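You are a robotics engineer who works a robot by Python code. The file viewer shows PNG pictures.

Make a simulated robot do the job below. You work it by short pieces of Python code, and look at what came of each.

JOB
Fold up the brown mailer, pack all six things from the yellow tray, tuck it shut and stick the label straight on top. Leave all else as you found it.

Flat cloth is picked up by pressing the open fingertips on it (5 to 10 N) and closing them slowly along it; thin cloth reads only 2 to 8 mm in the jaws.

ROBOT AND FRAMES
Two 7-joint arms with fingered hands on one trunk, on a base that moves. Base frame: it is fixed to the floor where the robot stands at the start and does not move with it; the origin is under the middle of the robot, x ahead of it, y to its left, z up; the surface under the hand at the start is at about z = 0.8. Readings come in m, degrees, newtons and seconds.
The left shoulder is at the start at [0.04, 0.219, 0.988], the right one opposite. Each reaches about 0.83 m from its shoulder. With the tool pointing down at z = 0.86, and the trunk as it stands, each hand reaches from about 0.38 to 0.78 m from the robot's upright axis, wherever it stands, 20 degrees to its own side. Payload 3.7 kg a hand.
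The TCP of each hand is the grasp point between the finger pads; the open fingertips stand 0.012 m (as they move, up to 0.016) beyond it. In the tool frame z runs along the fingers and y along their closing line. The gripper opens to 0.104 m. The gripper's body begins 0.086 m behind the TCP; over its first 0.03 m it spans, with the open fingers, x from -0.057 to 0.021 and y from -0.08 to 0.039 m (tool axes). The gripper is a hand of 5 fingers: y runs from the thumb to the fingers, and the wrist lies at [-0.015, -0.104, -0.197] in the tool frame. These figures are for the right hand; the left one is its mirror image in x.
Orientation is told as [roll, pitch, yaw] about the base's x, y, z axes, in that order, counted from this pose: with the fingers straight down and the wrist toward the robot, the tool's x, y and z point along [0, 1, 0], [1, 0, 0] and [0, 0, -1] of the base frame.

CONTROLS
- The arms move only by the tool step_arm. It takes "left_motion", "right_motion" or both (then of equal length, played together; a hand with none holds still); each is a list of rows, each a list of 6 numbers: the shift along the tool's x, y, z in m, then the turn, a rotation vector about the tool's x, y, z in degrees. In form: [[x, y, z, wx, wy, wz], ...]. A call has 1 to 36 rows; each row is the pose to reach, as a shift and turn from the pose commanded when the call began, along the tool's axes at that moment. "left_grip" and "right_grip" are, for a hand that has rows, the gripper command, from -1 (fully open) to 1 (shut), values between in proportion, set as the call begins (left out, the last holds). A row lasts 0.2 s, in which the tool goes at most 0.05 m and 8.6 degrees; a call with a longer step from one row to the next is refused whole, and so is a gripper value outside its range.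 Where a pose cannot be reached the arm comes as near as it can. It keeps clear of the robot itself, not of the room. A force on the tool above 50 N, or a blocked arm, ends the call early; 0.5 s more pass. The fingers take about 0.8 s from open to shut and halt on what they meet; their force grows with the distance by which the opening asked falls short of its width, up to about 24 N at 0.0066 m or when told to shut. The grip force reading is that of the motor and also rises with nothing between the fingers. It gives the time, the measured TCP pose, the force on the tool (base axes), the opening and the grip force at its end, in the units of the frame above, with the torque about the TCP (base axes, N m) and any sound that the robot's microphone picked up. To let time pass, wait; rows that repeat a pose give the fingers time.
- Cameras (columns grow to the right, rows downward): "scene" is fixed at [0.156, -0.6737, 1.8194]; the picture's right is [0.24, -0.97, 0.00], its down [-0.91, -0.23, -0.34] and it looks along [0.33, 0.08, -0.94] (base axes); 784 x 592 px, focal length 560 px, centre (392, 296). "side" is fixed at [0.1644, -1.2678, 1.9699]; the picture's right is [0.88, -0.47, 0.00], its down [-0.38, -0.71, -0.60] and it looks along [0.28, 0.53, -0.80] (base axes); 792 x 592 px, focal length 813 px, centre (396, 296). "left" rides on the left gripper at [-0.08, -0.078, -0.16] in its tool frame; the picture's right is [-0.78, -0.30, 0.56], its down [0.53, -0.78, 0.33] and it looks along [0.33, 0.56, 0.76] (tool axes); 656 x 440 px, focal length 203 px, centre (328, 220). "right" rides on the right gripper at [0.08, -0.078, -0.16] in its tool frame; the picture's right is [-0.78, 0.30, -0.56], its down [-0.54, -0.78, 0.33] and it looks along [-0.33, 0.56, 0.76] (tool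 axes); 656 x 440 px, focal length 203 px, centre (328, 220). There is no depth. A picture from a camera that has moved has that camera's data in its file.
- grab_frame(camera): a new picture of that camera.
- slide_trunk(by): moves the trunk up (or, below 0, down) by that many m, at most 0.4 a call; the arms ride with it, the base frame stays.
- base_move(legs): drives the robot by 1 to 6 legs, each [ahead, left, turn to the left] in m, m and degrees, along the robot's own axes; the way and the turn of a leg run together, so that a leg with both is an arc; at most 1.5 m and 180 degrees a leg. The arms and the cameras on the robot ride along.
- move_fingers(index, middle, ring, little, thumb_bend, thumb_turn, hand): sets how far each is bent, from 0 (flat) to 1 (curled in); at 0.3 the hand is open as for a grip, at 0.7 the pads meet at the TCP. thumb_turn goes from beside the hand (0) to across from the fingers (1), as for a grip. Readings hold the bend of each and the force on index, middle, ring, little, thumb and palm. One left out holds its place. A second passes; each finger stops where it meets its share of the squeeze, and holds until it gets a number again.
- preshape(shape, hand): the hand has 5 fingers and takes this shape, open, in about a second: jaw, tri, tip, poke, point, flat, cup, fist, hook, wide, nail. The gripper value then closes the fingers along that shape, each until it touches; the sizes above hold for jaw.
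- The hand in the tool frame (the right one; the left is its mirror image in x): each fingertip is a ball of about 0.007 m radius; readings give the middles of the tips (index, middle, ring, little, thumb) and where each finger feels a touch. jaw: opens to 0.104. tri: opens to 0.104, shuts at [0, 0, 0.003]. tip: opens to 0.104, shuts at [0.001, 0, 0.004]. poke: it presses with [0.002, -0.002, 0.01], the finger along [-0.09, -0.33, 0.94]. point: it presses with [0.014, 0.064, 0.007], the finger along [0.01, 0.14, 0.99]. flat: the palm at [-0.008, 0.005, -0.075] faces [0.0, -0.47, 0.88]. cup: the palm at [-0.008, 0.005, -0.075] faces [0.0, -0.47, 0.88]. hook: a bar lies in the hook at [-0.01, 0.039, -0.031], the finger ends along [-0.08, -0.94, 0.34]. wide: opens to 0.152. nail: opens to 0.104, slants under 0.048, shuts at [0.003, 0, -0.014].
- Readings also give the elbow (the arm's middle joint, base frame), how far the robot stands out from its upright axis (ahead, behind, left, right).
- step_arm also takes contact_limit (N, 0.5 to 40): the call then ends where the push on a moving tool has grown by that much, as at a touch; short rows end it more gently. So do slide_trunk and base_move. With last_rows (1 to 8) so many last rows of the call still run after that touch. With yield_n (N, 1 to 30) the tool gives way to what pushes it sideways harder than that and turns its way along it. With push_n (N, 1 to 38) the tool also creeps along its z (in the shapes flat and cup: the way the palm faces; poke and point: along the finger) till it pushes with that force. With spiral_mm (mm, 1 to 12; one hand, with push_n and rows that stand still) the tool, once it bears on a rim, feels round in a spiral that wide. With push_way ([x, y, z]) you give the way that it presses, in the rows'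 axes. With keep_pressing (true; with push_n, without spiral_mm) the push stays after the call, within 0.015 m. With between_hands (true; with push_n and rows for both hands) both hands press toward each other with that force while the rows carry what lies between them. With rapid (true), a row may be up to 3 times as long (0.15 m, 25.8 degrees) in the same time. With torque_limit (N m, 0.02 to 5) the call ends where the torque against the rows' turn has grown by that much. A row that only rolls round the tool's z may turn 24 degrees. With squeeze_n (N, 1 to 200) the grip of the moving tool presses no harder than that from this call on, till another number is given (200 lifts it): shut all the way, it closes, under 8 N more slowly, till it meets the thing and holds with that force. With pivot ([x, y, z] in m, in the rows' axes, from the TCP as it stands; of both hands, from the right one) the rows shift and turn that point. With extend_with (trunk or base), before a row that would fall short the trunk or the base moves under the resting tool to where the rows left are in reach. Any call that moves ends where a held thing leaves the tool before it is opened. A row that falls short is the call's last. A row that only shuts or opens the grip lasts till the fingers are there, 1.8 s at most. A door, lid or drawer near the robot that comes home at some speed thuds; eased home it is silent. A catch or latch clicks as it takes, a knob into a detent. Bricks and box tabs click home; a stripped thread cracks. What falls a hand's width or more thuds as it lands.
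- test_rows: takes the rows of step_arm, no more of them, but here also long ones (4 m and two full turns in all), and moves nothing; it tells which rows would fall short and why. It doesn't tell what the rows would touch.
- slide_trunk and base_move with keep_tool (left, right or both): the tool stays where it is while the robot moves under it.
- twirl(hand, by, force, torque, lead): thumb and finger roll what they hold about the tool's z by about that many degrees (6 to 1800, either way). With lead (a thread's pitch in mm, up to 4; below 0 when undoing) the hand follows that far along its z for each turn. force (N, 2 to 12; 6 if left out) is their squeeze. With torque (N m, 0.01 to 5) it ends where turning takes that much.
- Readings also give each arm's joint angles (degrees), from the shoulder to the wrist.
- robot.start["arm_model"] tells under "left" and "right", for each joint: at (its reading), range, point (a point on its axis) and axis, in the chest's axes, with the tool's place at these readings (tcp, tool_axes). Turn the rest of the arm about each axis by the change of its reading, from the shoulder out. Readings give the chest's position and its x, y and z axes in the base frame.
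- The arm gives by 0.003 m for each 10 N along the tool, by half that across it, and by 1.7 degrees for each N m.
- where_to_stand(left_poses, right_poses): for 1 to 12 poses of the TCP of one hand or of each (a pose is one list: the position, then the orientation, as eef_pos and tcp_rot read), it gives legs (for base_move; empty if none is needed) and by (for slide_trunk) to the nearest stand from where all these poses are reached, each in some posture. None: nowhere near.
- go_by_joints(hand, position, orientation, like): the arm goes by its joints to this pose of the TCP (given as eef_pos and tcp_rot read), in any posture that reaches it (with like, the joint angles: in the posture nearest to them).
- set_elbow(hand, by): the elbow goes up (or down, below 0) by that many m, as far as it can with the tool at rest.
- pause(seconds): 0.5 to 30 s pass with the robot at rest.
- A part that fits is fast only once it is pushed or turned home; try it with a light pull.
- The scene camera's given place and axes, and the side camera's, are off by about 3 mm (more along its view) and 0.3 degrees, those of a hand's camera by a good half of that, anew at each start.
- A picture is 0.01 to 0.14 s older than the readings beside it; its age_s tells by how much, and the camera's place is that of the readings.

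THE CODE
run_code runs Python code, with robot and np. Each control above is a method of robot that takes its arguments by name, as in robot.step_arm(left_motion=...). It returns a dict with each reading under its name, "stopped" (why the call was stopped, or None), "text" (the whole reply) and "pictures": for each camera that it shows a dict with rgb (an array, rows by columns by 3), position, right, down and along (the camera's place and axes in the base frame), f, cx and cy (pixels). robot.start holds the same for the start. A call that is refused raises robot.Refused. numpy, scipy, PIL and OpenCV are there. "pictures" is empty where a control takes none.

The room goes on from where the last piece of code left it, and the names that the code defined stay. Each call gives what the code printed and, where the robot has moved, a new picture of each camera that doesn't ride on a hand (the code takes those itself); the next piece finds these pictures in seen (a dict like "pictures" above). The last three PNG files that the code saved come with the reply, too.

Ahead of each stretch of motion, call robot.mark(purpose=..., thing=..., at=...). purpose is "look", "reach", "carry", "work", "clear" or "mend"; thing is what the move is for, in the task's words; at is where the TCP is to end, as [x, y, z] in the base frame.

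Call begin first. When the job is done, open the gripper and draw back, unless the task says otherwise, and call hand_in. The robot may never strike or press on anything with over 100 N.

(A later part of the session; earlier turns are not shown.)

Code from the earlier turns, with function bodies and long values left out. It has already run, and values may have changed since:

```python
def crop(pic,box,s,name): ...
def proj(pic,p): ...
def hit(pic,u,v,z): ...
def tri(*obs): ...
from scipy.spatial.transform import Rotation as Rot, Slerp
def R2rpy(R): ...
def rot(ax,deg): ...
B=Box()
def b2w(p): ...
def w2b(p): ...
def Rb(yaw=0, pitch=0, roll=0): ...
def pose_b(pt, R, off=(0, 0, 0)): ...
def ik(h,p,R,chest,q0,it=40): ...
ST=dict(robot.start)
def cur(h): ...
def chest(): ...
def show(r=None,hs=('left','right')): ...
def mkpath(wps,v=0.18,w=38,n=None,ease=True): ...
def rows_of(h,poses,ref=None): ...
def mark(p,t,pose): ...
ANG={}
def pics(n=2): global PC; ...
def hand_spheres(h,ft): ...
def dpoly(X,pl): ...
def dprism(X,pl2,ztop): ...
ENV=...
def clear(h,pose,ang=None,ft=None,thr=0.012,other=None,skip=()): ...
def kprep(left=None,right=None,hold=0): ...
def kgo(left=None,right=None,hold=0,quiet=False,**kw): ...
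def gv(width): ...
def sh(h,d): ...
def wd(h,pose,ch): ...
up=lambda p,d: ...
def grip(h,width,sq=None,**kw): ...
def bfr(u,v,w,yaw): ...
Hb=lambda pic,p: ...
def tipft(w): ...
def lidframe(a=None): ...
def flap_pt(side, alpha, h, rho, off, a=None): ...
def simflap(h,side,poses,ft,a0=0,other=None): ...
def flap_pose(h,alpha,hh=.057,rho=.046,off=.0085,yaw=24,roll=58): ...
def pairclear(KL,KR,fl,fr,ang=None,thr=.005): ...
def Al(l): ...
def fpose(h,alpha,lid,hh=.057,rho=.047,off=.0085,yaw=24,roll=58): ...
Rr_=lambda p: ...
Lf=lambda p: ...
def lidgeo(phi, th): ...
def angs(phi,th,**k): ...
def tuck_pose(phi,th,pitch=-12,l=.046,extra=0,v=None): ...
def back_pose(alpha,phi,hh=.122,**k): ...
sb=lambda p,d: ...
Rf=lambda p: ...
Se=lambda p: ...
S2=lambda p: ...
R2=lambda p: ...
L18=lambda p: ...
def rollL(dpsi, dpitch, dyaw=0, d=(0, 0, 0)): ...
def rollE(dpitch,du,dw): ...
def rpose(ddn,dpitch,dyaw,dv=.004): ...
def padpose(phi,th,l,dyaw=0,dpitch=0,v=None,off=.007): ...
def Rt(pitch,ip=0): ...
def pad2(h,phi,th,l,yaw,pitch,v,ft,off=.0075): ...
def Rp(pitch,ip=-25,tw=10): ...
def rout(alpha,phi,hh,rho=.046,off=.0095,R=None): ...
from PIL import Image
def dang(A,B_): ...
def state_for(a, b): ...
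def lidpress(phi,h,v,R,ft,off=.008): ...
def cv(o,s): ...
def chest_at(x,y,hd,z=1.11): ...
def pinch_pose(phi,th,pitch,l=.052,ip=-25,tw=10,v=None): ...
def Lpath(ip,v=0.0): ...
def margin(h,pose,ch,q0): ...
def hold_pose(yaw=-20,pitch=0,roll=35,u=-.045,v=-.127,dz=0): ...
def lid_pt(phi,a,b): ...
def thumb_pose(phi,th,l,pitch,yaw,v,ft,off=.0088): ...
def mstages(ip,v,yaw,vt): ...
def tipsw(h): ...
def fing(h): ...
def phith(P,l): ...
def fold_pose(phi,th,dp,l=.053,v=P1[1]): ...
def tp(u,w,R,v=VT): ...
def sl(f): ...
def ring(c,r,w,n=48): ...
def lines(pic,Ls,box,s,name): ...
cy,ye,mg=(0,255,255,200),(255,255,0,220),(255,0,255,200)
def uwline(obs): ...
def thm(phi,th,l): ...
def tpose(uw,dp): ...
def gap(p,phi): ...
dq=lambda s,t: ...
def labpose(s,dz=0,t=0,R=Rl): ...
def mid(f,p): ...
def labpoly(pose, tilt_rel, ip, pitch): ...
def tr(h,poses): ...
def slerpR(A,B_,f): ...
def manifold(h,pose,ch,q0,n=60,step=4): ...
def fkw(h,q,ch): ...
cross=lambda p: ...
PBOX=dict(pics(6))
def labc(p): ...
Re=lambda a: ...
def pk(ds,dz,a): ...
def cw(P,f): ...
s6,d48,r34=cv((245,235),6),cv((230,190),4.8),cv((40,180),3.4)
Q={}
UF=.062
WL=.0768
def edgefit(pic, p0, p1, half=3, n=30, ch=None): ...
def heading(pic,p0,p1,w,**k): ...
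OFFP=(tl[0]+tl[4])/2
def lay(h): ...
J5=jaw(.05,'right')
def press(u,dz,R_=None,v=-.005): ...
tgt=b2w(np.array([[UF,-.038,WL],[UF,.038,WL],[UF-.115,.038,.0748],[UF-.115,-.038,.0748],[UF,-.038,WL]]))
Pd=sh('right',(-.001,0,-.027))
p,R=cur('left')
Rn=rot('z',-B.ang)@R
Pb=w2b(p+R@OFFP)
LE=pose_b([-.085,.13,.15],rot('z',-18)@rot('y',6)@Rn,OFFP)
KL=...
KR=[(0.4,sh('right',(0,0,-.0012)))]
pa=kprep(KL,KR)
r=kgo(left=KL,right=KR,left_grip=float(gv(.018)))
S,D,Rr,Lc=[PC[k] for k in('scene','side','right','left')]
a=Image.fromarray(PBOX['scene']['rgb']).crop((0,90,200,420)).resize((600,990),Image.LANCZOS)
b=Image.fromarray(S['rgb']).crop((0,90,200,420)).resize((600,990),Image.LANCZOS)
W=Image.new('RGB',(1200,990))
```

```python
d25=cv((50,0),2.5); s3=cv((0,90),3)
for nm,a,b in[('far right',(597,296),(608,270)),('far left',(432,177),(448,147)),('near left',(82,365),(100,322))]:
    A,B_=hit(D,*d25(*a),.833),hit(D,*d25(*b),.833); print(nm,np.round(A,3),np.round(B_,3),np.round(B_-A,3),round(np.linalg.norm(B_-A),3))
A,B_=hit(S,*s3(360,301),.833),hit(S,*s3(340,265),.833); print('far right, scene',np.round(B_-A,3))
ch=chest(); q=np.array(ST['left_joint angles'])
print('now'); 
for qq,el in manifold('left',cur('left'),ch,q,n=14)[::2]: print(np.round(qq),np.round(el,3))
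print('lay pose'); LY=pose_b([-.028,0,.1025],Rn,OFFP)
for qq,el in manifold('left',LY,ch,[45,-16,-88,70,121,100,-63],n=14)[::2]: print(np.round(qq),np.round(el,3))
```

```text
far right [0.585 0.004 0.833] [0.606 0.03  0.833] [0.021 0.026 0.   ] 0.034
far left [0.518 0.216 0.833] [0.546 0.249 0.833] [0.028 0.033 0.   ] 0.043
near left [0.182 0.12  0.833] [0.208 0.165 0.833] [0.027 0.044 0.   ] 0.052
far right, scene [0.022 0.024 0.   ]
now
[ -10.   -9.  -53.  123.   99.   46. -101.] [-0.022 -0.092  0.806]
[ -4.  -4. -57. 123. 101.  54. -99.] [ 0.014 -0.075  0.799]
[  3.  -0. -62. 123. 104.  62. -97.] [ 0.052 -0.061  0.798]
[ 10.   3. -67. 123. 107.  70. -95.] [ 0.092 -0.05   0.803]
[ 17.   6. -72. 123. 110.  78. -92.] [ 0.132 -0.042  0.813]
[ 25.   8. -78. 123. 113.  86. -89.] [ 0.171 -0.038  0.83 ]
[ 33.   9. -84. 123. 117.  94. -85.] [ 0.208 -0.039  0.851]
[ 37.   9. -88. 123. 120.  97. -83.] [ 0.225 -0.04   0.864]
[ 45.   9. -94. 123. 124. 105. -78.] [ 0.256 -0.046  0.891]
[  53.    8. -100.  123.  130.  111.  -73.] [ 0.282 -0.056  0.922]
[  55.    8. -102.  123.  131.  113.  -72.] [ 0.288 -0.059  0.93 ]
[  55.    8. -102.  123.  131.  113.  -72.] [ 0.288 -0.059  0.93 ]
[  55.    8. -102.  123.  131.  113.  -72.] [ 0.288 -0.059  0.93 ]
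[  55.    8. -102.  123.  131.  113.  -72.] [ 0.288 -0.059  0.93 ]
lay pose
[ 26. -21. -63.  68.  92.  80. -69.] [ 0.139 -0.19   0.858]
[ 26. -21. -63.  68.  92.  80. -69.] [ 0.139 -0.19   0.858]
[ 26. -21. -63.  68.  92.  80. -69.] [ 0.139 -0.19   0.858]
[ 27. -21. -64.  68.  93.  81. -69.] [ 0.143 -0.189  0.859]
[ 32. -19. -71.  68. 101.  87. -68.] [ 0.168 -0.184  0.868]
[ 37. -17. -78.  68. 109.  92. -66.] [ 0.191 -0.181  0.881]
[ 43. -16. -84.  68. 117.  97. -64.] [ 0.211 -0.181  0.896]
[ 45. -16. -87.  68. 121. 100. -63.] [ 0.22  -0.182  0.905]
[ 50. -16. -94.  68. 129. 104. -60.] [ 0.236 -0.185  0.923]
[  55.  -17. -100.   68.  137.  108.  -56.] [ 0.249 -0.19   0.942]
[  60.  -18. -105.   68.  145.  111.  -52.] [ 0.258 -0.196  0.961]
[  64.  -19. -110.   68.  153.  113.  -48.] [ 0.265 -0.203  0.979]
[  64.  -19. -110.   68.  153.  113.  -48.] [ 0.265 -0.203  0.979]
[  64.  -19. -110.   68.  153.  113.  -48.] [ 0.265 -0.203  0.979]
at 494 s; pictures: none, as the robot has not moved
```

```python
# tray model at its new place
def shift_env(keys,c0,c1,da):
    for k in keys:
        P,z=ENV[k][:2]; P=np.array(P,float); Rr_=rot('z',da)[:2,:2]; ENV[k]=([tuple(x) for x in (P-c0)@Rr_.T+c1],)+tuple(ENV[k][1:])
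TRAY0={k:ENV[k] for k in ENV if k.startswith(('rim','tray'))}
c0=np.array([.3835,.062]); shift_env(TRAY0,c0,c0+[.024,.035],-2.5)
def armclear(h,q,ch,thr=.03):
    P,ps=fkw(h,q,ch); X=np.array([ps[3]+f*(ps[5]-ps[3]) for f in np.linspace(0,1,7)]); rr=np.array([.065,.055,.05,.05,.05,.05,.055])
    return {k:round(float((dprism(X,*v)-rr).min())*1000) for k,v in ENV.items() if (dprism(X,*v)-rr).min()<thr}
print('now',armclear('left',ST['left_joint angles'],chest()))
RLAY=Rn.copy()
H2=pose_b([-.0088,0,.1502+.012],RLAY,OFFP)
p,R=cur('left'); Pb=w2b(p+R@OFFP); Rc=rot('z',-B.ang)@R
KL=[(0.5,pose_b(Pb+[0,-.004,.008],Rc,OFFP)),(1.5,pose_b([-.055,.07,.172],slerpR(Rc,RLAY,.5),OFFP)),(2.6,H2)]
RU=pose_b([.062,-.045,.0768+.085],Rb(42,10,8),J5[1]); KR=[(0.5,sh('right',(0,0,.022))),(1.4,RU)]
print(wd('right',RU,chest()))
pa=kprep(KL,KR); q=np.array(ST['left_joint angles'])
LT=np.array([[.0713,.038,-.062],[.0713,-.038,-.062],[-.0156,-.038,.011],[-.0156,.038,.011]])
for i,(a,b) in enumerate(zip(pa['left'],pa['right'])):
    q,e,ps=ik('left',*a,chest(),q); poly=a[0]+a[1]@OFFP+LT@(a[1]@RLAY.T).T; nm,C,rr=hand_spheres('right',J5); X=b[0]+C@b[1].T
    print(i,np.round(ps[3],3),armclear('left',q,chest()),'label low',round(w2b(poly)[:,2].min(),3),'to right hand',round((dpoly(X,poly)-rr).min()*1000))
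r=robot.test_rows(**{h+'_motion':rows_of(h,pa[h]) for h in pa}); print(r['text'].split('\n')[0])
```

```text
now {'table': -1, 'trayfloor': 3, 'rim0': -14, 'rim1': -22}
0.588
0 [ 0.225 -0.042  0.864] {'table': -1, 'trayfloor': 3, 'rim0': -15, 'rim1': -22} label low 0.085 to right hand 95
1 [ 0.227 -0.045  0.865] {'table': 0, 'trayfloor': 4, 'rim0': -16, 'rim1': -21} label low 0.089 to right hand 94
2 [ 0.228 -0.049  0.866] {'table': 1, 'trayfloor': 5, 'rim0': -17, 'rim1': -20} label low 0.092 to right hand 94
3 [ 0.229 -0.058  0.868] {'table': 3, 'trayfloor': 7, 'rim0': -17, 'rim1': -19} label low 0.096 to right hand 96
4 [ 0.231 -0.072  0.871] {'table': 6, 'trayfloor': 10, 'rim0': -14, 'rim1': -15} label low 0.1 to right hand 98
5 [ 0.232 -0.087  0.874] {'table': 10, 'trayfloor': 17, 'rim0': -6, 'rim1': -7} label low 0.103 to right hand 98
6 [ 0.233 -0.102  0.878] {'table': 14, 'trayfloor': 27, 'rim0': 4, 'rim1': 4} label low 0.106 to right hand 90
7 [ 0.233 -0.114  0.882] {'table': 18, 'rim0': 15, 'rim1': 15} label low 0.106 to right hand 78
8 [ 0.233 -0.128  0.888] {'table': 23, 'rim0': 28, 'rim1': 28} label low 0.106 to right hand 64
9 [ 0.233 -0.144  0.894] {'table': 29} label low 0.104 to right hand 51
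10 [ 0.231 -0.159  0.901] {} label low 0.102 to right hand 41
11 [ 0.23  -0.171  0.907] {} label low 0.101 to right hand 36
12 [ 0.229 -0.175  0.909] {} label low 0.1 to right hand 34
every row is in reach
at 494 s; pictures: scene, side
```

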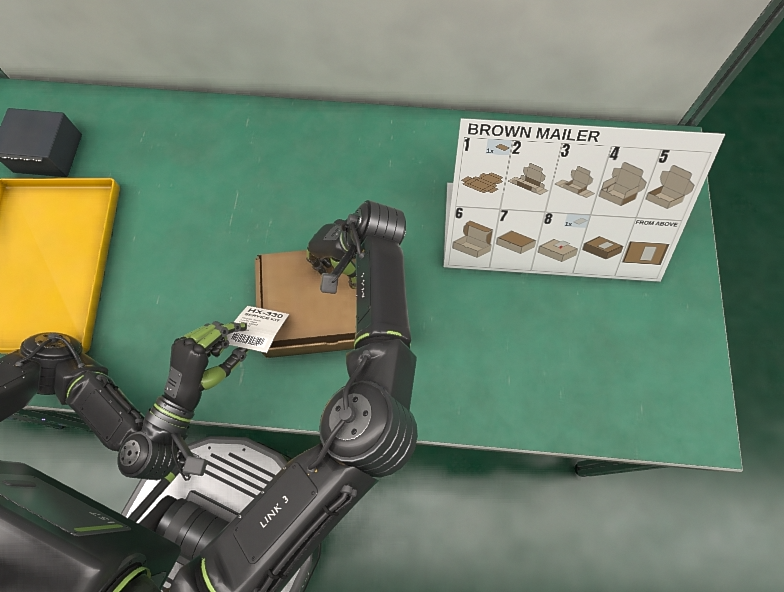

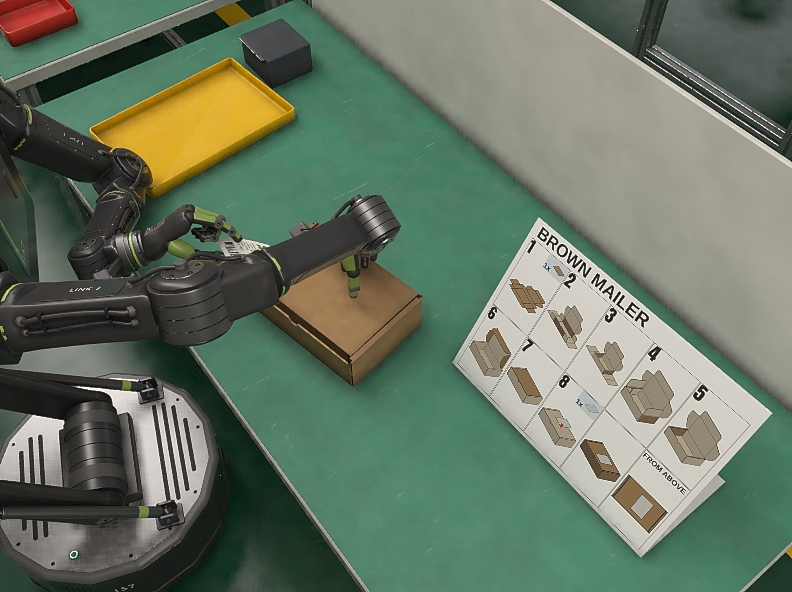

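```python
for dz in(0,.06,.10):
    ch=(chest()[0]+[0,0,dz],chest()[1]); m=margin('left',LY,ch,[45,-16,-88,70,121,100,-63]); el=fkw('left',m[1],ch)[1][3]
    q=np.array(ST['left_joint angles']); st=up(cur('left'),dz)
    for x in mkpath([st,H2,LY],.2,40,ease=False): q,e,ps=ik('left',*x,ch,q)
    print(dz,'best',round(m[0]),np.round(m[1]),np.round(el,3),wd('left',LY,ch),'| tracked',np.round(q),np.round(ps[3],3),round(e,4),armclear('left',q,ch,.08),'right wd',wd('right',press(.054,0),ch))
```

```text
0 best 7 [ 47. -16. -90.  68. 124. 101. -62.] [ 0.226 -0.183  0.911] 0.526 | tracked [ 42. -16. -83.  68. 116.  96. -65.] [ 0.207 -0.181  0.893] 0.0 {'table': 25} right wd 0.56
0.06 best 4 [ 41. -19. -90.  56. 120.  98. -53.] [ 0.199 -0.19   0.953] 0.556 | tracked [ 38. -19. -85.  56. 114.  95. -54.] [ 0.187 -0.189  0.943] 0.0 {'table': 25} right wd 0.563
0.1 best 1 [ 38. -22. -91.  44. 118.  95. -45.] [ 0.178 -0.204  0.988] 0.578 | tracked [ 37. -21. -90.  46. 117.  95. -46.] [ 0.179 -0.199  0.985] 0.0021 {'table': 26} right wd 0.569
at 494 s; pictures: none, as the robot has not moved
```

```python
mark('mend','label',H2)
r=grip('left',0.0,12); print(ST['left_fingertips'])
p,R=cur('left'); Pb=w2b(p+R@OFFP); Rc=rot('z',-B.ang)@R
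KL=[(0.7,pose_b(Pb+[0,-.012,.018],rot('y',3)@Rc,OFFP)),(1.6,pose_b([-.055,.07,.18],rot('y',2)@slerpR(Rc,RLAY,.5),OFFP)),(2.8,H2)]
KR=[(0.5,sh('right',(0,0,.022))),(1.4,RU)]
pa=kprep(KL,KR); r=robot.test_rows(**{h+'_motion':rows_of(h,pa[h]) for h in pa}); assert 'every row is in reach' in r['text'],r['text']
r=kgo(left=KL,right=KR); print(ST['left_elbow'],ST['left_fingertips']); fing('left')
pics(6); S,D,Rr,Lc=[PC[k] for k in('scene','side','right','left')]
crop(S,(285,235,365,305),12,'a.png'); crop(Lc,(280,200,440,320),6,'b.png'); crop(Rr,(200,150,380,320),5.4,'c.png')
```

```text
stopped: None | t 495.7 | [('left_mean force', [0.07, 0.17, -0.11]), ('right_mean force', [0.28, 1.01, 3.06])]
   ["left joints allow a turn about the tool's z of: [190.0, -40.0]", 'the left forearm leant on something, up to 14 N']
left tcp_b [-0.0877  0.1337  0.1528] rpy_b [-48.7 -51.1   4.2] F_b [-0.2 -0.2  0.4] w 0.0013 ff [9.4, 0.0, 0.1, 0.0, 7.1, 0.0] q [ 37.  10. -88. 124. 119.  97. -83.]
[[-0.0034, 0.005, 0.0024], [0.0084, -0.0034, -0.0506], [0.0248, -0.0075, -0.0576], [0.0363, -0.0084, -0.0634], [-0.0001, -0.0047, 0.002]]
stopped: None | t 499.0 | []
   ["left joints allow a turn about the tool's z of: [90.0, -10.0]", "right joints allow a turn about the tool's z of: [40.0, -10.0]", 'the left forearm leant on something, up to 17 N']
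left tcp_b [-0.0099  0.0017  0.1628] rpy_b [-52.7 -55.9  25.9] F_b [ 0.5  0.  -0.6] w 0.0008 ff [10.1, 0.0, 0.0, 0.0, 10.8, 0.0] q [ 51. -14. -83.  76. 124. 100. -71.]
right tcp_b [ 0.0322 -0.0585  0.1737] rpy_b [ 8.1 10.5 43.6] F_b [-0.5  0.2 -0.8] w 0.0499 ff [0.0, 0.0, 0.1, 0.1, 0.0, 0.0] q [ 106.   19. -120.   39.  -35.   80.  122.]
[0.2457, -0.1747, 0.9236] [[-0.0041, 0.0048, 0.0041], [0.0094, -0.0033, -0.0591], [0.0248, -0.0044, -0.0667], [0.0374, -0.0052, -0.0699], [-0.003, -0.0043, 0.0019]]
left bend [0.71, 1.0, 1.0, 1.0, 0.71, 1.0] touch [[-0.0082, -0.0037, 0.1631], None, None, None, [-0.0085, -0.0017, 0.163]] 
  tips [[-0.0055, -0.0026, 0.1672], [-0.0557, 0.0381, 0.176], [-0.0572, 0.0544, 0.1708], [-0.0561, 0.0663, 0.1656], [-0.0115, -0.0028, 0.1599]]
at 499 s; pictures: scene, side, a.png, b.png, c.png
```

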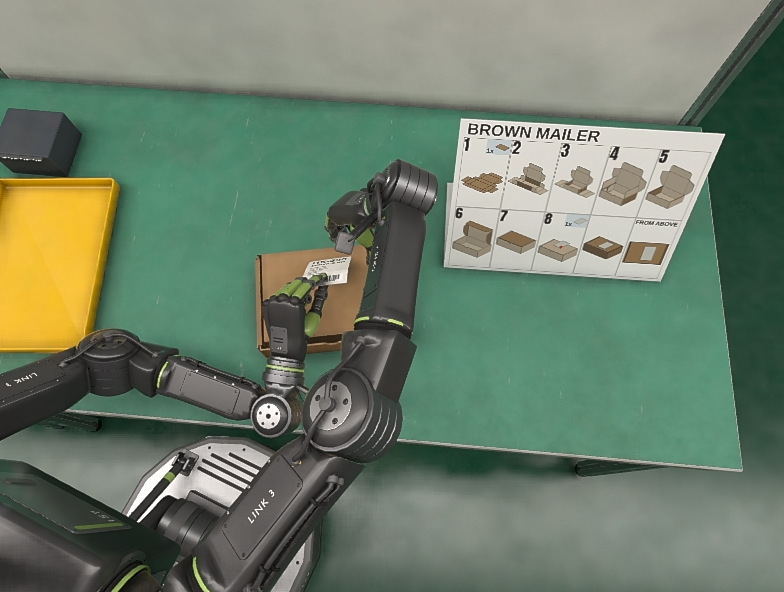

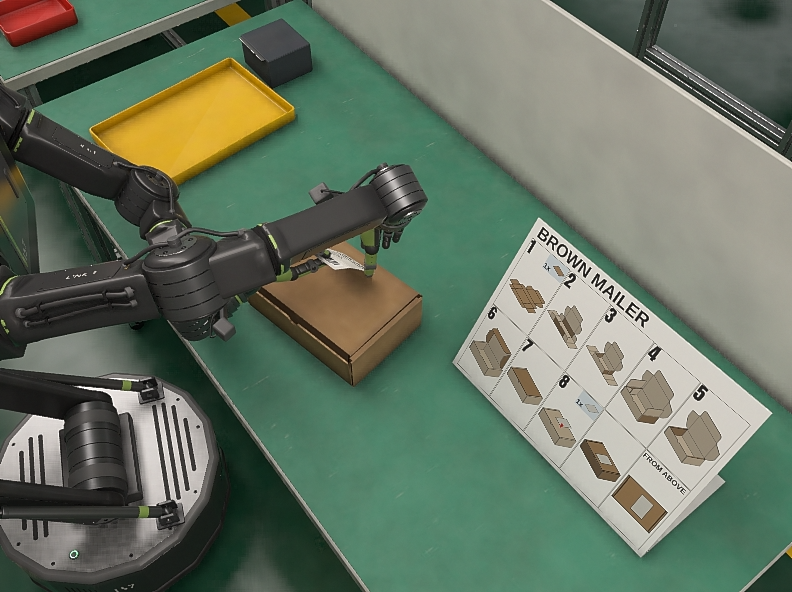

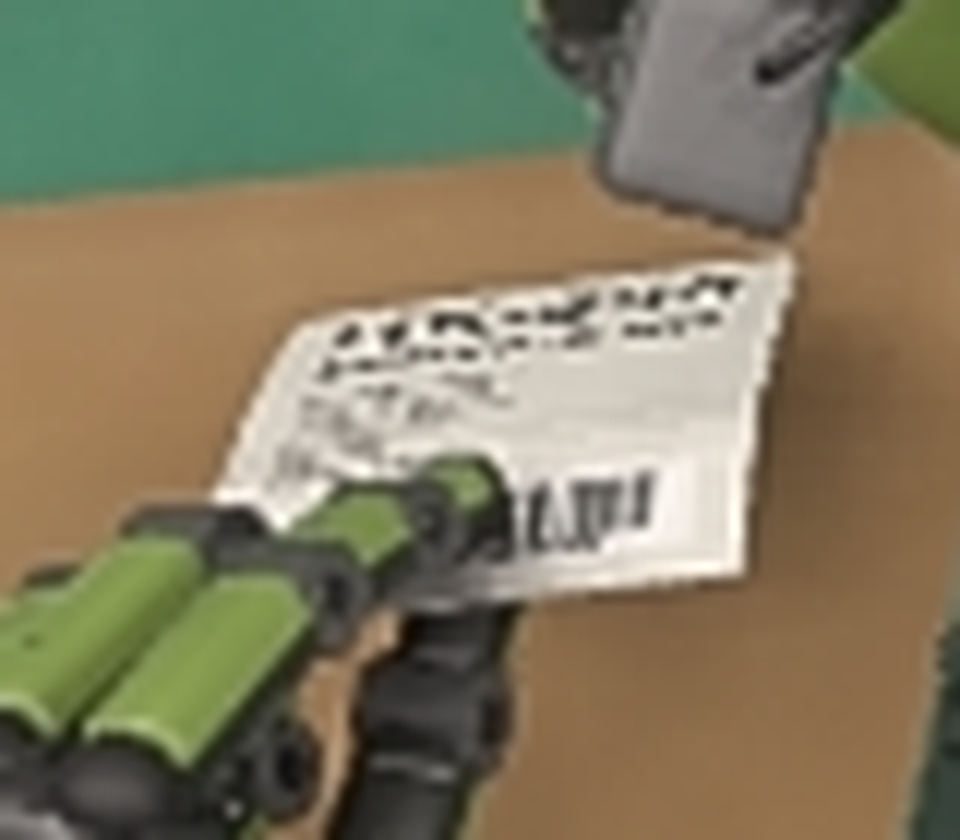

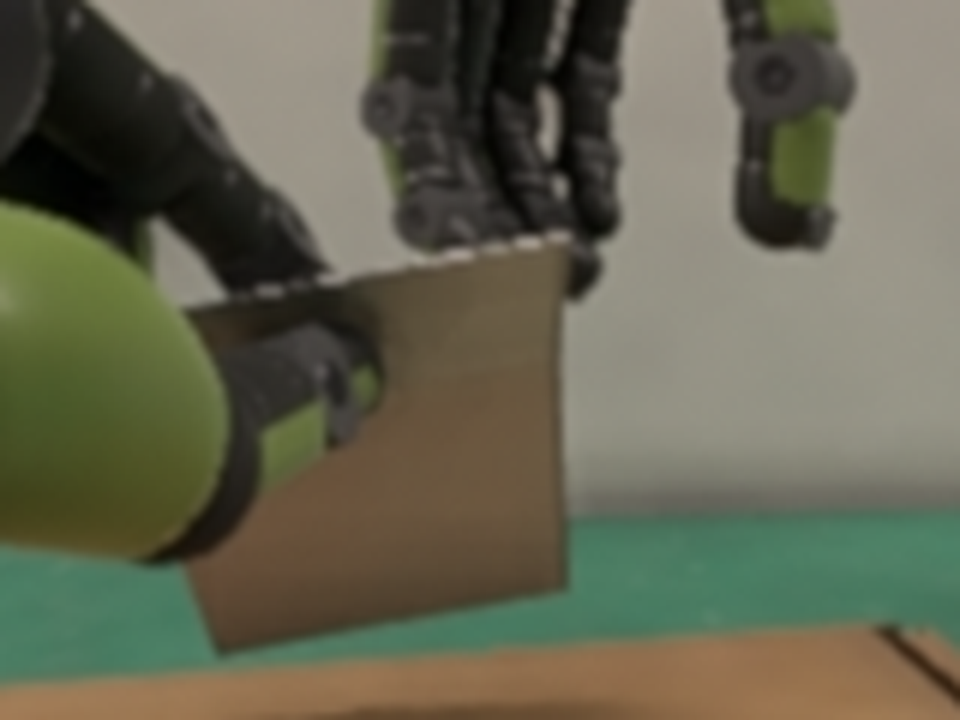

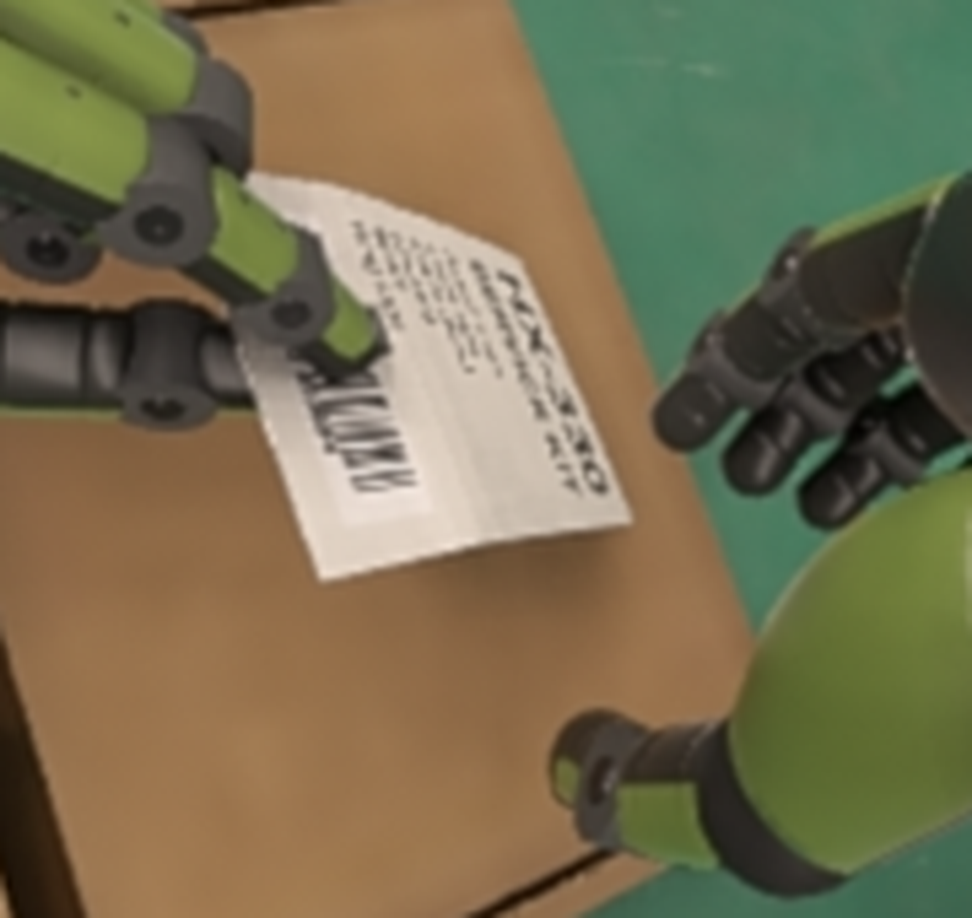

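```python
s12,l6,r54=cv((285,235),12),cv((280,200),6),cv((200,150),5.4)
O={'FL':[(S,s12(300,322)),(Lc,l6(220,655)),(Rr,r54(518,252))],'FR':[(S,s12(797,246)),(Lc,l6(568,587)),(Rr,r54(634,524))],'NR':[(S,s12(743,573)),(Lc,l6(567,235)),(Rr,r54(320,582))]}
for k,o in O.items():
    p,e=tri(*[(pic,*uv) for pic,uv in o]); Q[k]=w2b(p); print(k,np.round(Q[k],4),np.round(np.array(e),1).tolist())
wv=Q['FL']-Q['FR']; lv=Q['FR']-Q['NR']; print('edge',wv,np.degrees(wv[[0,2]]/wv[1]),'long',lv,np.degrees(lv[1]/np.linalg.norm(lv)),'dot',np.degrees(wv@lv/np.linalg.norm(wv)/np.linalg.norm(lv)))
print('lid back',heading(S,s6(520,80),s6(130,118),.0768,ch=lambda g:g[...,0]))
a=Image.fromarray(PBOX['side']['rgb']).crop((230,190,440,400)); b=Image.fromarray(D['rgb']).crop((230,190,440,400)); Image.blend(a,b,.5).resize((840,840),Image.LANCZOS).save('a.png')
```

```text
FL [0.0599 0.0301 0.0901] [[-0.6, 0.0], [-0.5, -0.3], [0.2, 1.2]]
FR [ 0.0611 -0.0458  0.0977] [[-0.3, 0.0], [0.3, 0.1], [0.1, 0.1]]
NR [-0.0211 -0.0377  0.1767] [[-0.3, -0.3], [0.5, 0.2], [-0.6, 0.2]]
edge [-0.00123416  0.07582715 -0.00762798] [-0.93254555 -5.76378037] long [ 0.08221727 -0.0080665  -0.07898106] -4.043804226929956 dot -0.7278449964977202
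lid back (array([ 0.0902, -0.0105,  0.0768]), array([0.0898, 0.109 , 0.0768]), 90.18)
at 499 s; pictures: a.png
```

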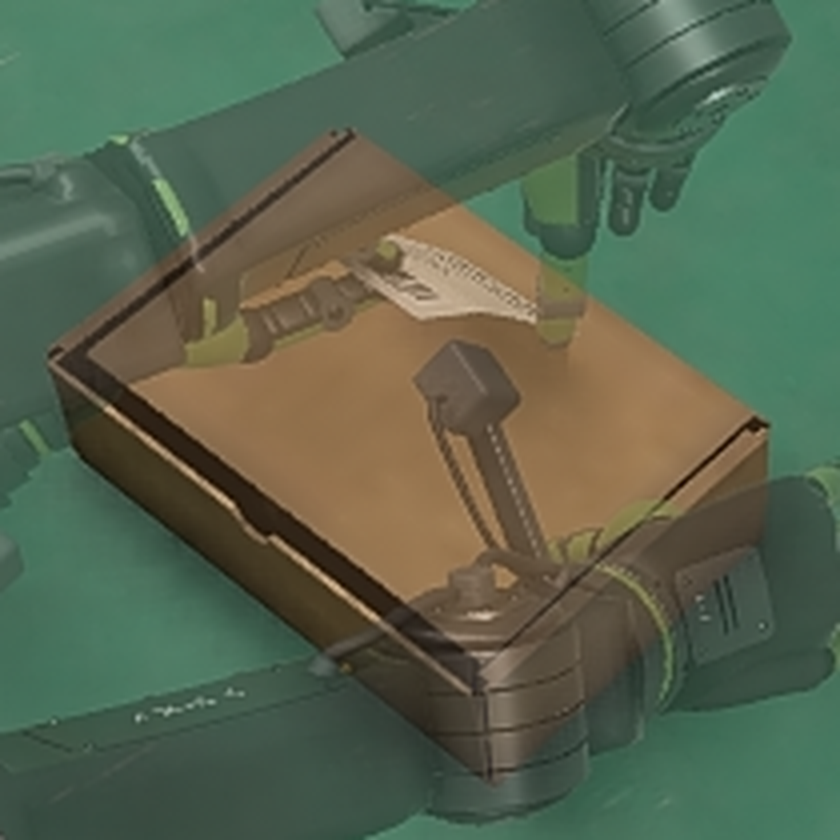

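```python
p,R=cur('left'); Rc=rot('z',-B.ang)@R; tl=np.array(ST['left_fingertips']); OFFP=(tl[0]+tl[4])/2; Pb=w2b(p+R@OFFP)
wv=Q['FL']-Q['FR']; lv=Q['FR']-Q['NR']; lv/=np.linalg.norm(lv); wv/=np.linalg.norm(wv); wv=wv-0.5*(wv@lv)*lv; wv/=np.linalg.norm(wv)
tv=np.array([-0.002,1,0]); ax=np.cross(wv,tv); Rfix=Rot.from_rotvec(ax/np.linalg.norm(ax)*np.arcsin(np.linalg.norm(ax))).as_matrix()
Rn=rot('y',-3)@Rfix@Rc; fm=rot('y',-3)@Rfix@((Q['FL']+Q['FR'])/2-Pb); chord=np.linalg.norm(fm[[0,2]]); print(np.round(fm,4),chord,np.round(R2rpy(Rn),1))
def lay(h,du=0): return pose_b([UF-np.sqrt(chord**2-h*h)+du,-fm[1]-.001,WL+h],Rn,OFFP)
h0=-fm[2]
KL=[(0.8,pose_b(np.array([UF,-.001,WL+.007])-fm,Rn,OFFP)),(1.3,lay(h0)),(1.8,lay(.054)),(2.3,lay(.04,.0005)),(3.0,lay(.026,.0015))]
J5=np.array(ST['right_fingertips']); RA=press(.049,.02,Rb(50,10,3))
KR=[(1.6,cur('right')),(3.2,RA)]
pa=kprep(KL,KR); q=np.array(ST['left_joint angles'])
for a in pa['left']: q,e,ps=ik('left',*a,chest(),q)
print(np.round(q),np.round(ps[3],3),armclear('left',q,chest(),.05),clear('left',KL[-1][1],ANG,tl,thr=.02)); pairclear(KL,KR,tl,J5,thr=.008)
r=robot.test_rows(**{h+'_motion':rows_of(h,pa[h]) for h in pa}); assert 'every row is in reach' in r['text'],r['text']
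mark('carry','label',KL[-1][1])
r=kgo(left=KL,right=KR); print(ST['left_elbow']); fing('left'); fing('right')
pics(5); S,D,Rr,Lc=[PC[k] for k in('scene','side','right','left')]
lines(S,[(tgt,cy)],(275,235,385,325),9,'a.png'); lines(Rr,[(tgt,cy)],(200,170,400,330),5,'c.png'); lines(Lc,[(tgt,cy)],(260,180,480,340),4.6,'b.png')
```

```text
[ 0.0726  0.0015 -0.0662] 0.09819871996553087 [-44.2 -60.9  18.2]
[ 46. -16. -89.  69. 122. 100. -69.] [ 0.224 -0.18   0.907] {'table': 24} front:{'thumb': 13} lid:{'thumb': 10, 'thumbtip': 17} tuck:{'thumb': 10}
stopped: None | t 502.7 | []
   ["left joints allow a turn about the tool's z of: [90.0, 0.0]", "right joints allow a turn about the tool's z of: [40.0, -30.0]"]
left tcp_b [-0.0322  0.0023  0.1001] rpy_b [-43.9 -60.6  18. ] F_b [0.6 0.3 0.6] w 0.0 ff [9.8, 0.1, 0.0, 0.0, 9.8, 0.0] q [ 46. -15. -90.  70. 123. 100. -69.]
right tcp_b [ 0.0231 -0.0221  0.1148] rpy_b [ 3.2  9.8 50.5] F_b [0.  0.4 0.1] w 0.0499 ff [0.1, 0.0, 0.1, 0.0, 0.0, 0.0] q [ 106.   25. -120.   60.  -40.   64.  121.]
[0.2261, -0.1791, 0.9059]
left bend [0.7, 1.0, 1.0, 1.0, 0.72, 1.0] touch [[-0.0294, -0.0001, 0.1004], None, None, None, [-0.0308, -0.0001, 0.0995]] 
  tips [[-0.0276, 0.0, 0.1034], [-0.0784, 0.0376, 0.1149], [-0.0796, 0.0544, 0.1114], [-0.0782, 0.0667, 0.1076], [-0.0335, -0.001, 0.0959]]
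right bend [0.51, 0.51, 0.51, 0.51, 0.52, 1.0] touch [None, [0.0526, -0.0098, 0.097], None, None, None] 
  tips [[0.0378, 0.0055, 0.1058], [0.0518, -0.0058, 0.1041], [0.0658, -0.0148, 0.1076], [0.0796, -0.0215, 0.1179], [0.0025, -0.047, 0.1171]]
at 503 s; pictures: scene, side, a.png, c.png, b.png
```

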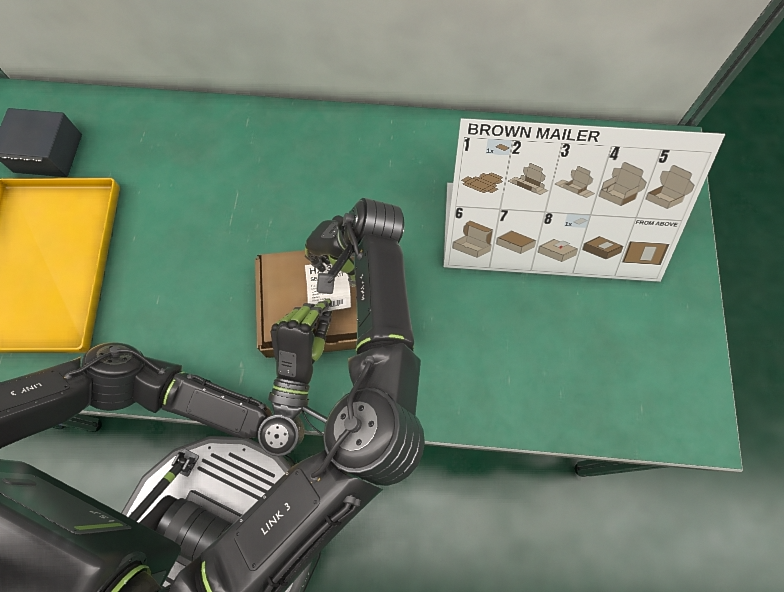

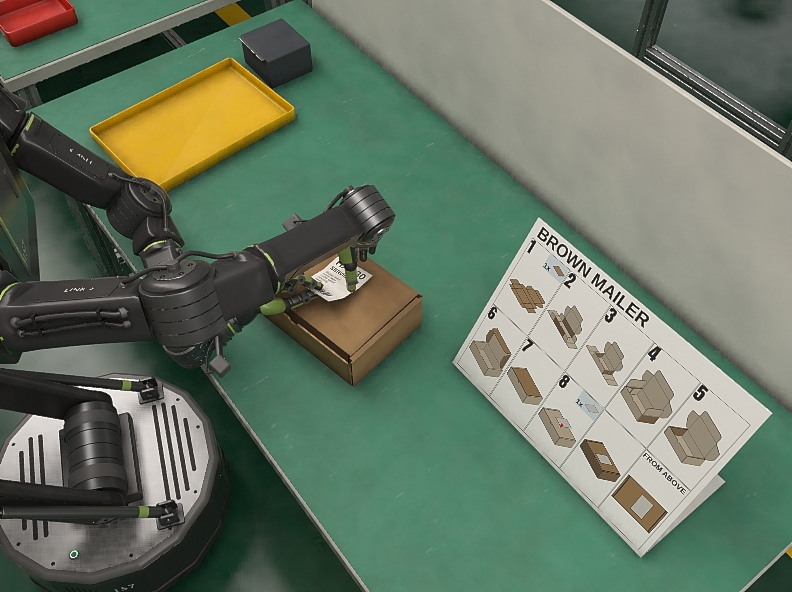

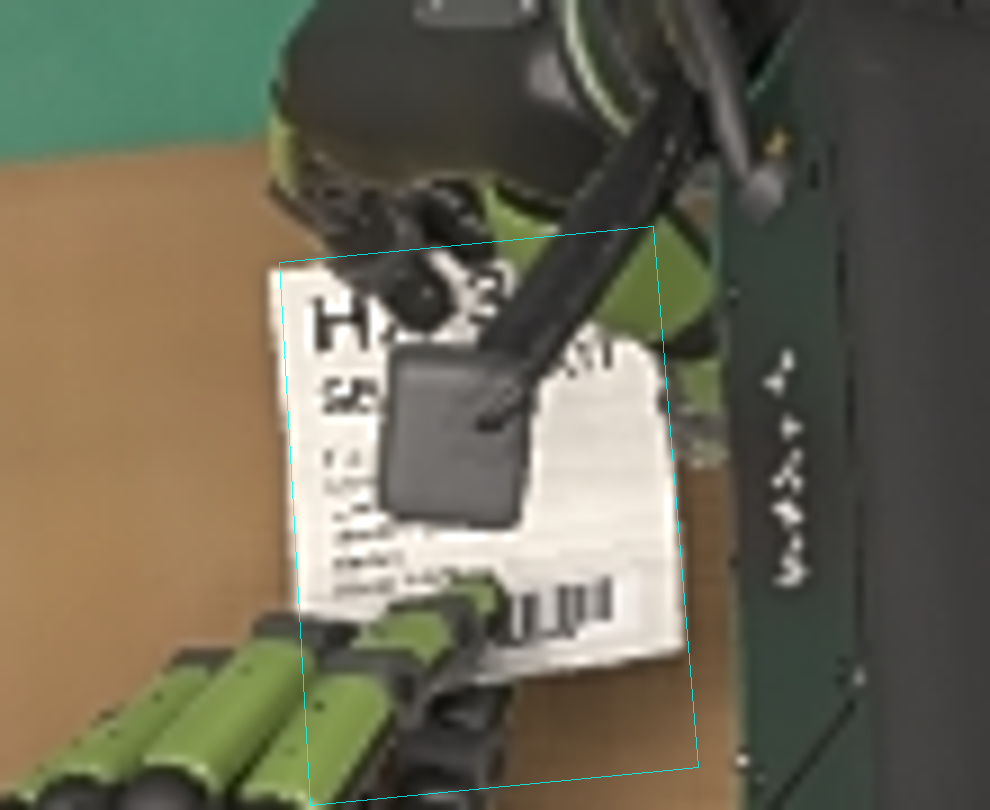

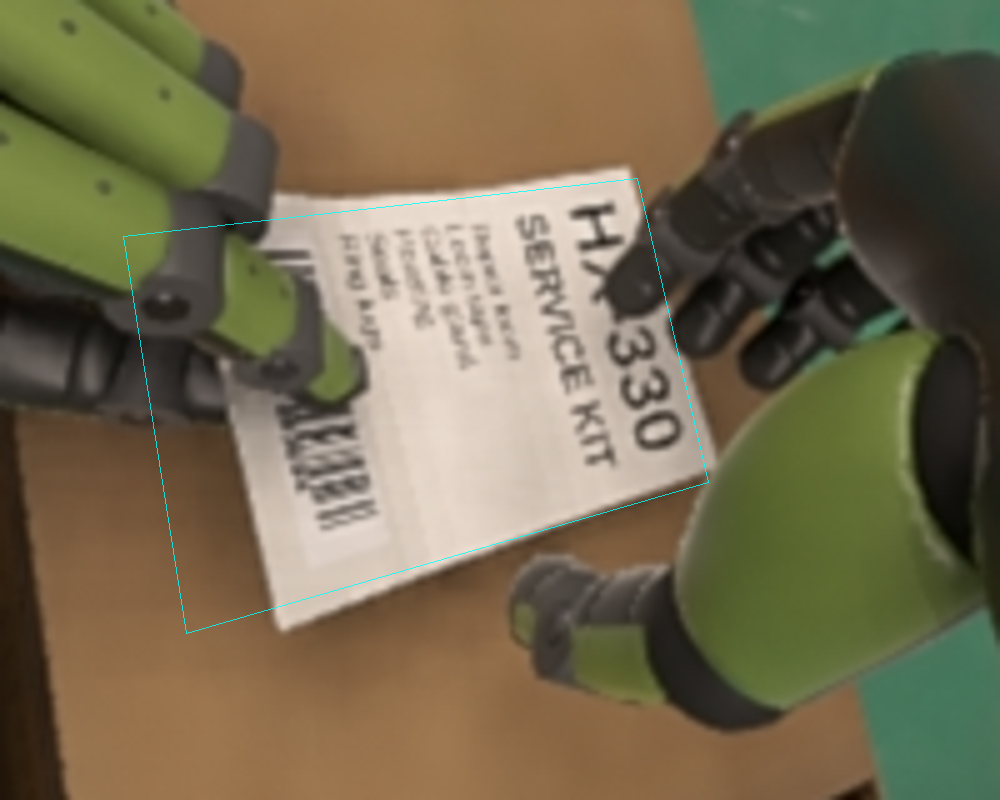

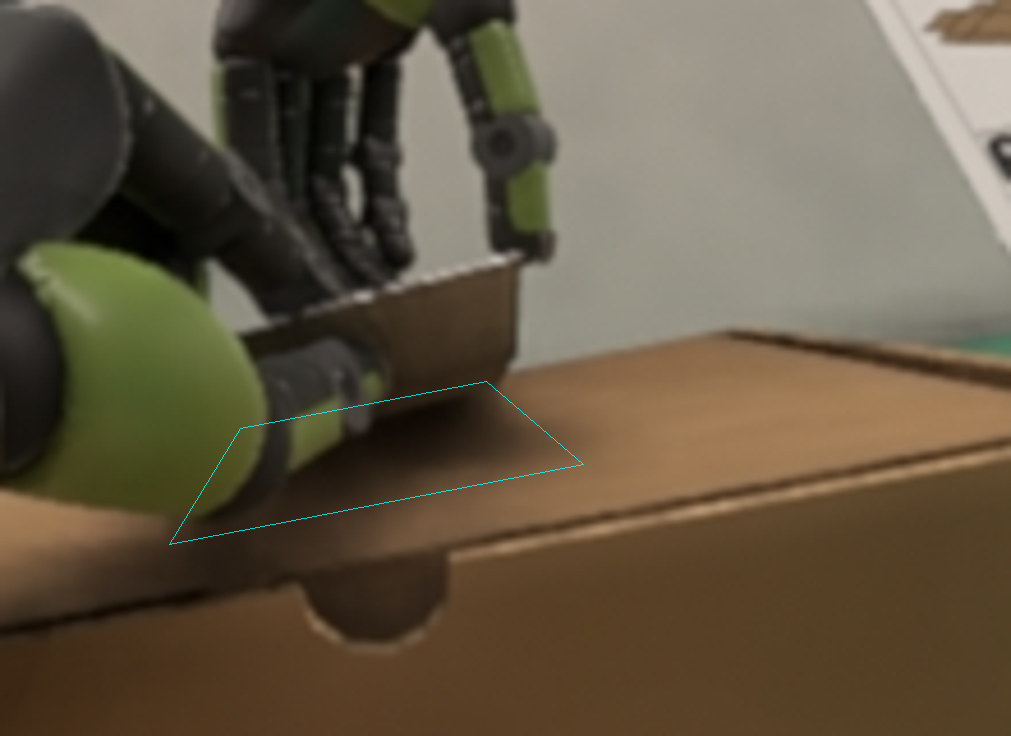

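```python
pics(3); show(); fing('left'); fing('right')
def around(pic,X,r):
    c=proj(pic,np.array([X]))[0]; return tuple(int(x) for x in (c[0]-r*1.3,c[1]-r,c[0]+r*1.3,c[1]+r))
C0=b2w([0,0,WL])
a=lines(PC['scene'],[(tgt,cy)],around(PC['scene'],C0,70),4,None)
b=lines(PC['side'],[(tgt,cy)],around(PC['side'],C0,70),4,None)
im=Image.new('RGB',(a.width+b.width,a.height)); im.paste(a,(0,0)); im.paste(b,(a.width,0)); im.save('a.png')
lines(PC['left'],[(tgt,cy)],(0,0,656,440),2,'b.png'); lines(PC['right'],[(tgt,cy)],(0,0,656,440),2,'c.png')
print(OFFP,J5, Rn)
```

```text
left tcp_b [-0.0322  0.0023  0.1001] rpy_b [-43.9 -60.6  18. ] F_b [0.6 0.3 0.6] w 0.0 ff [9.8, 0.1, 0.0, 0.0, 9.8, 0.0] q [ 46. -15. -90.  70. 123. 100. -69.]
right tcp_b [ 0.0231 -0.0221  0.1148] rpy_b [ 3.2  9.8 50.5] F_b [0.  0.4 0.1] w 0.0499 ff [0.1, 0.0, 0.1, 0.0, 0.0, 0.0] q [ 106.   25. -120.   60.  -40.   64.  121.]
left bend [0.7, 1.0, 1.0, 1.0, 0.72, 1.0] touch [[-0.0294, -0.0001, 0.1004], None, None, None, [-0.0308, -0.0001, 0.0995]] 
  tips [[-0.0276, 0.0, 0.1034], [-0.0784, 0.0376, 0.1149], [-0.0796, 0.0544, 0.1114], [-0.0782, 0.0667, 0.1076], [-0.0335, -0.001, 0.0959]]
right bend [0.51, 0.51, 0.51, 0.51, 0.52, 1.0] touch [None, [0.0526, -0.0098, 0.097], None, None, None] 
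  tips [[0.0378, 0.0055, 0.1058], [0.0518, -0.0058, 0.1041], [0.0658, -0.0148, 0.1076], [0.0796, -0.0215, 0.1179], [0.0025, -0.047, 0.1171]]
[-0.00355  0.00025  0.003  ] [[ 0.0061  0.0317  0.004 ]
 [-0.012   0.0322  0.0046]
 [-0.0283  0.0335 -0.0001]
 [-0.0426  0.0353 -0.0116]
 [-0.0001 -0.0323  0.0032]] [[ 0.35440728  0.46136631  0.81334901]
 [ 0.87160215  0.15204701 -0.46603797]
 [-0.33868151  0.874084   -0.3482413 ]]
at 503 s; pictures: a.png, b.png, c.png
```

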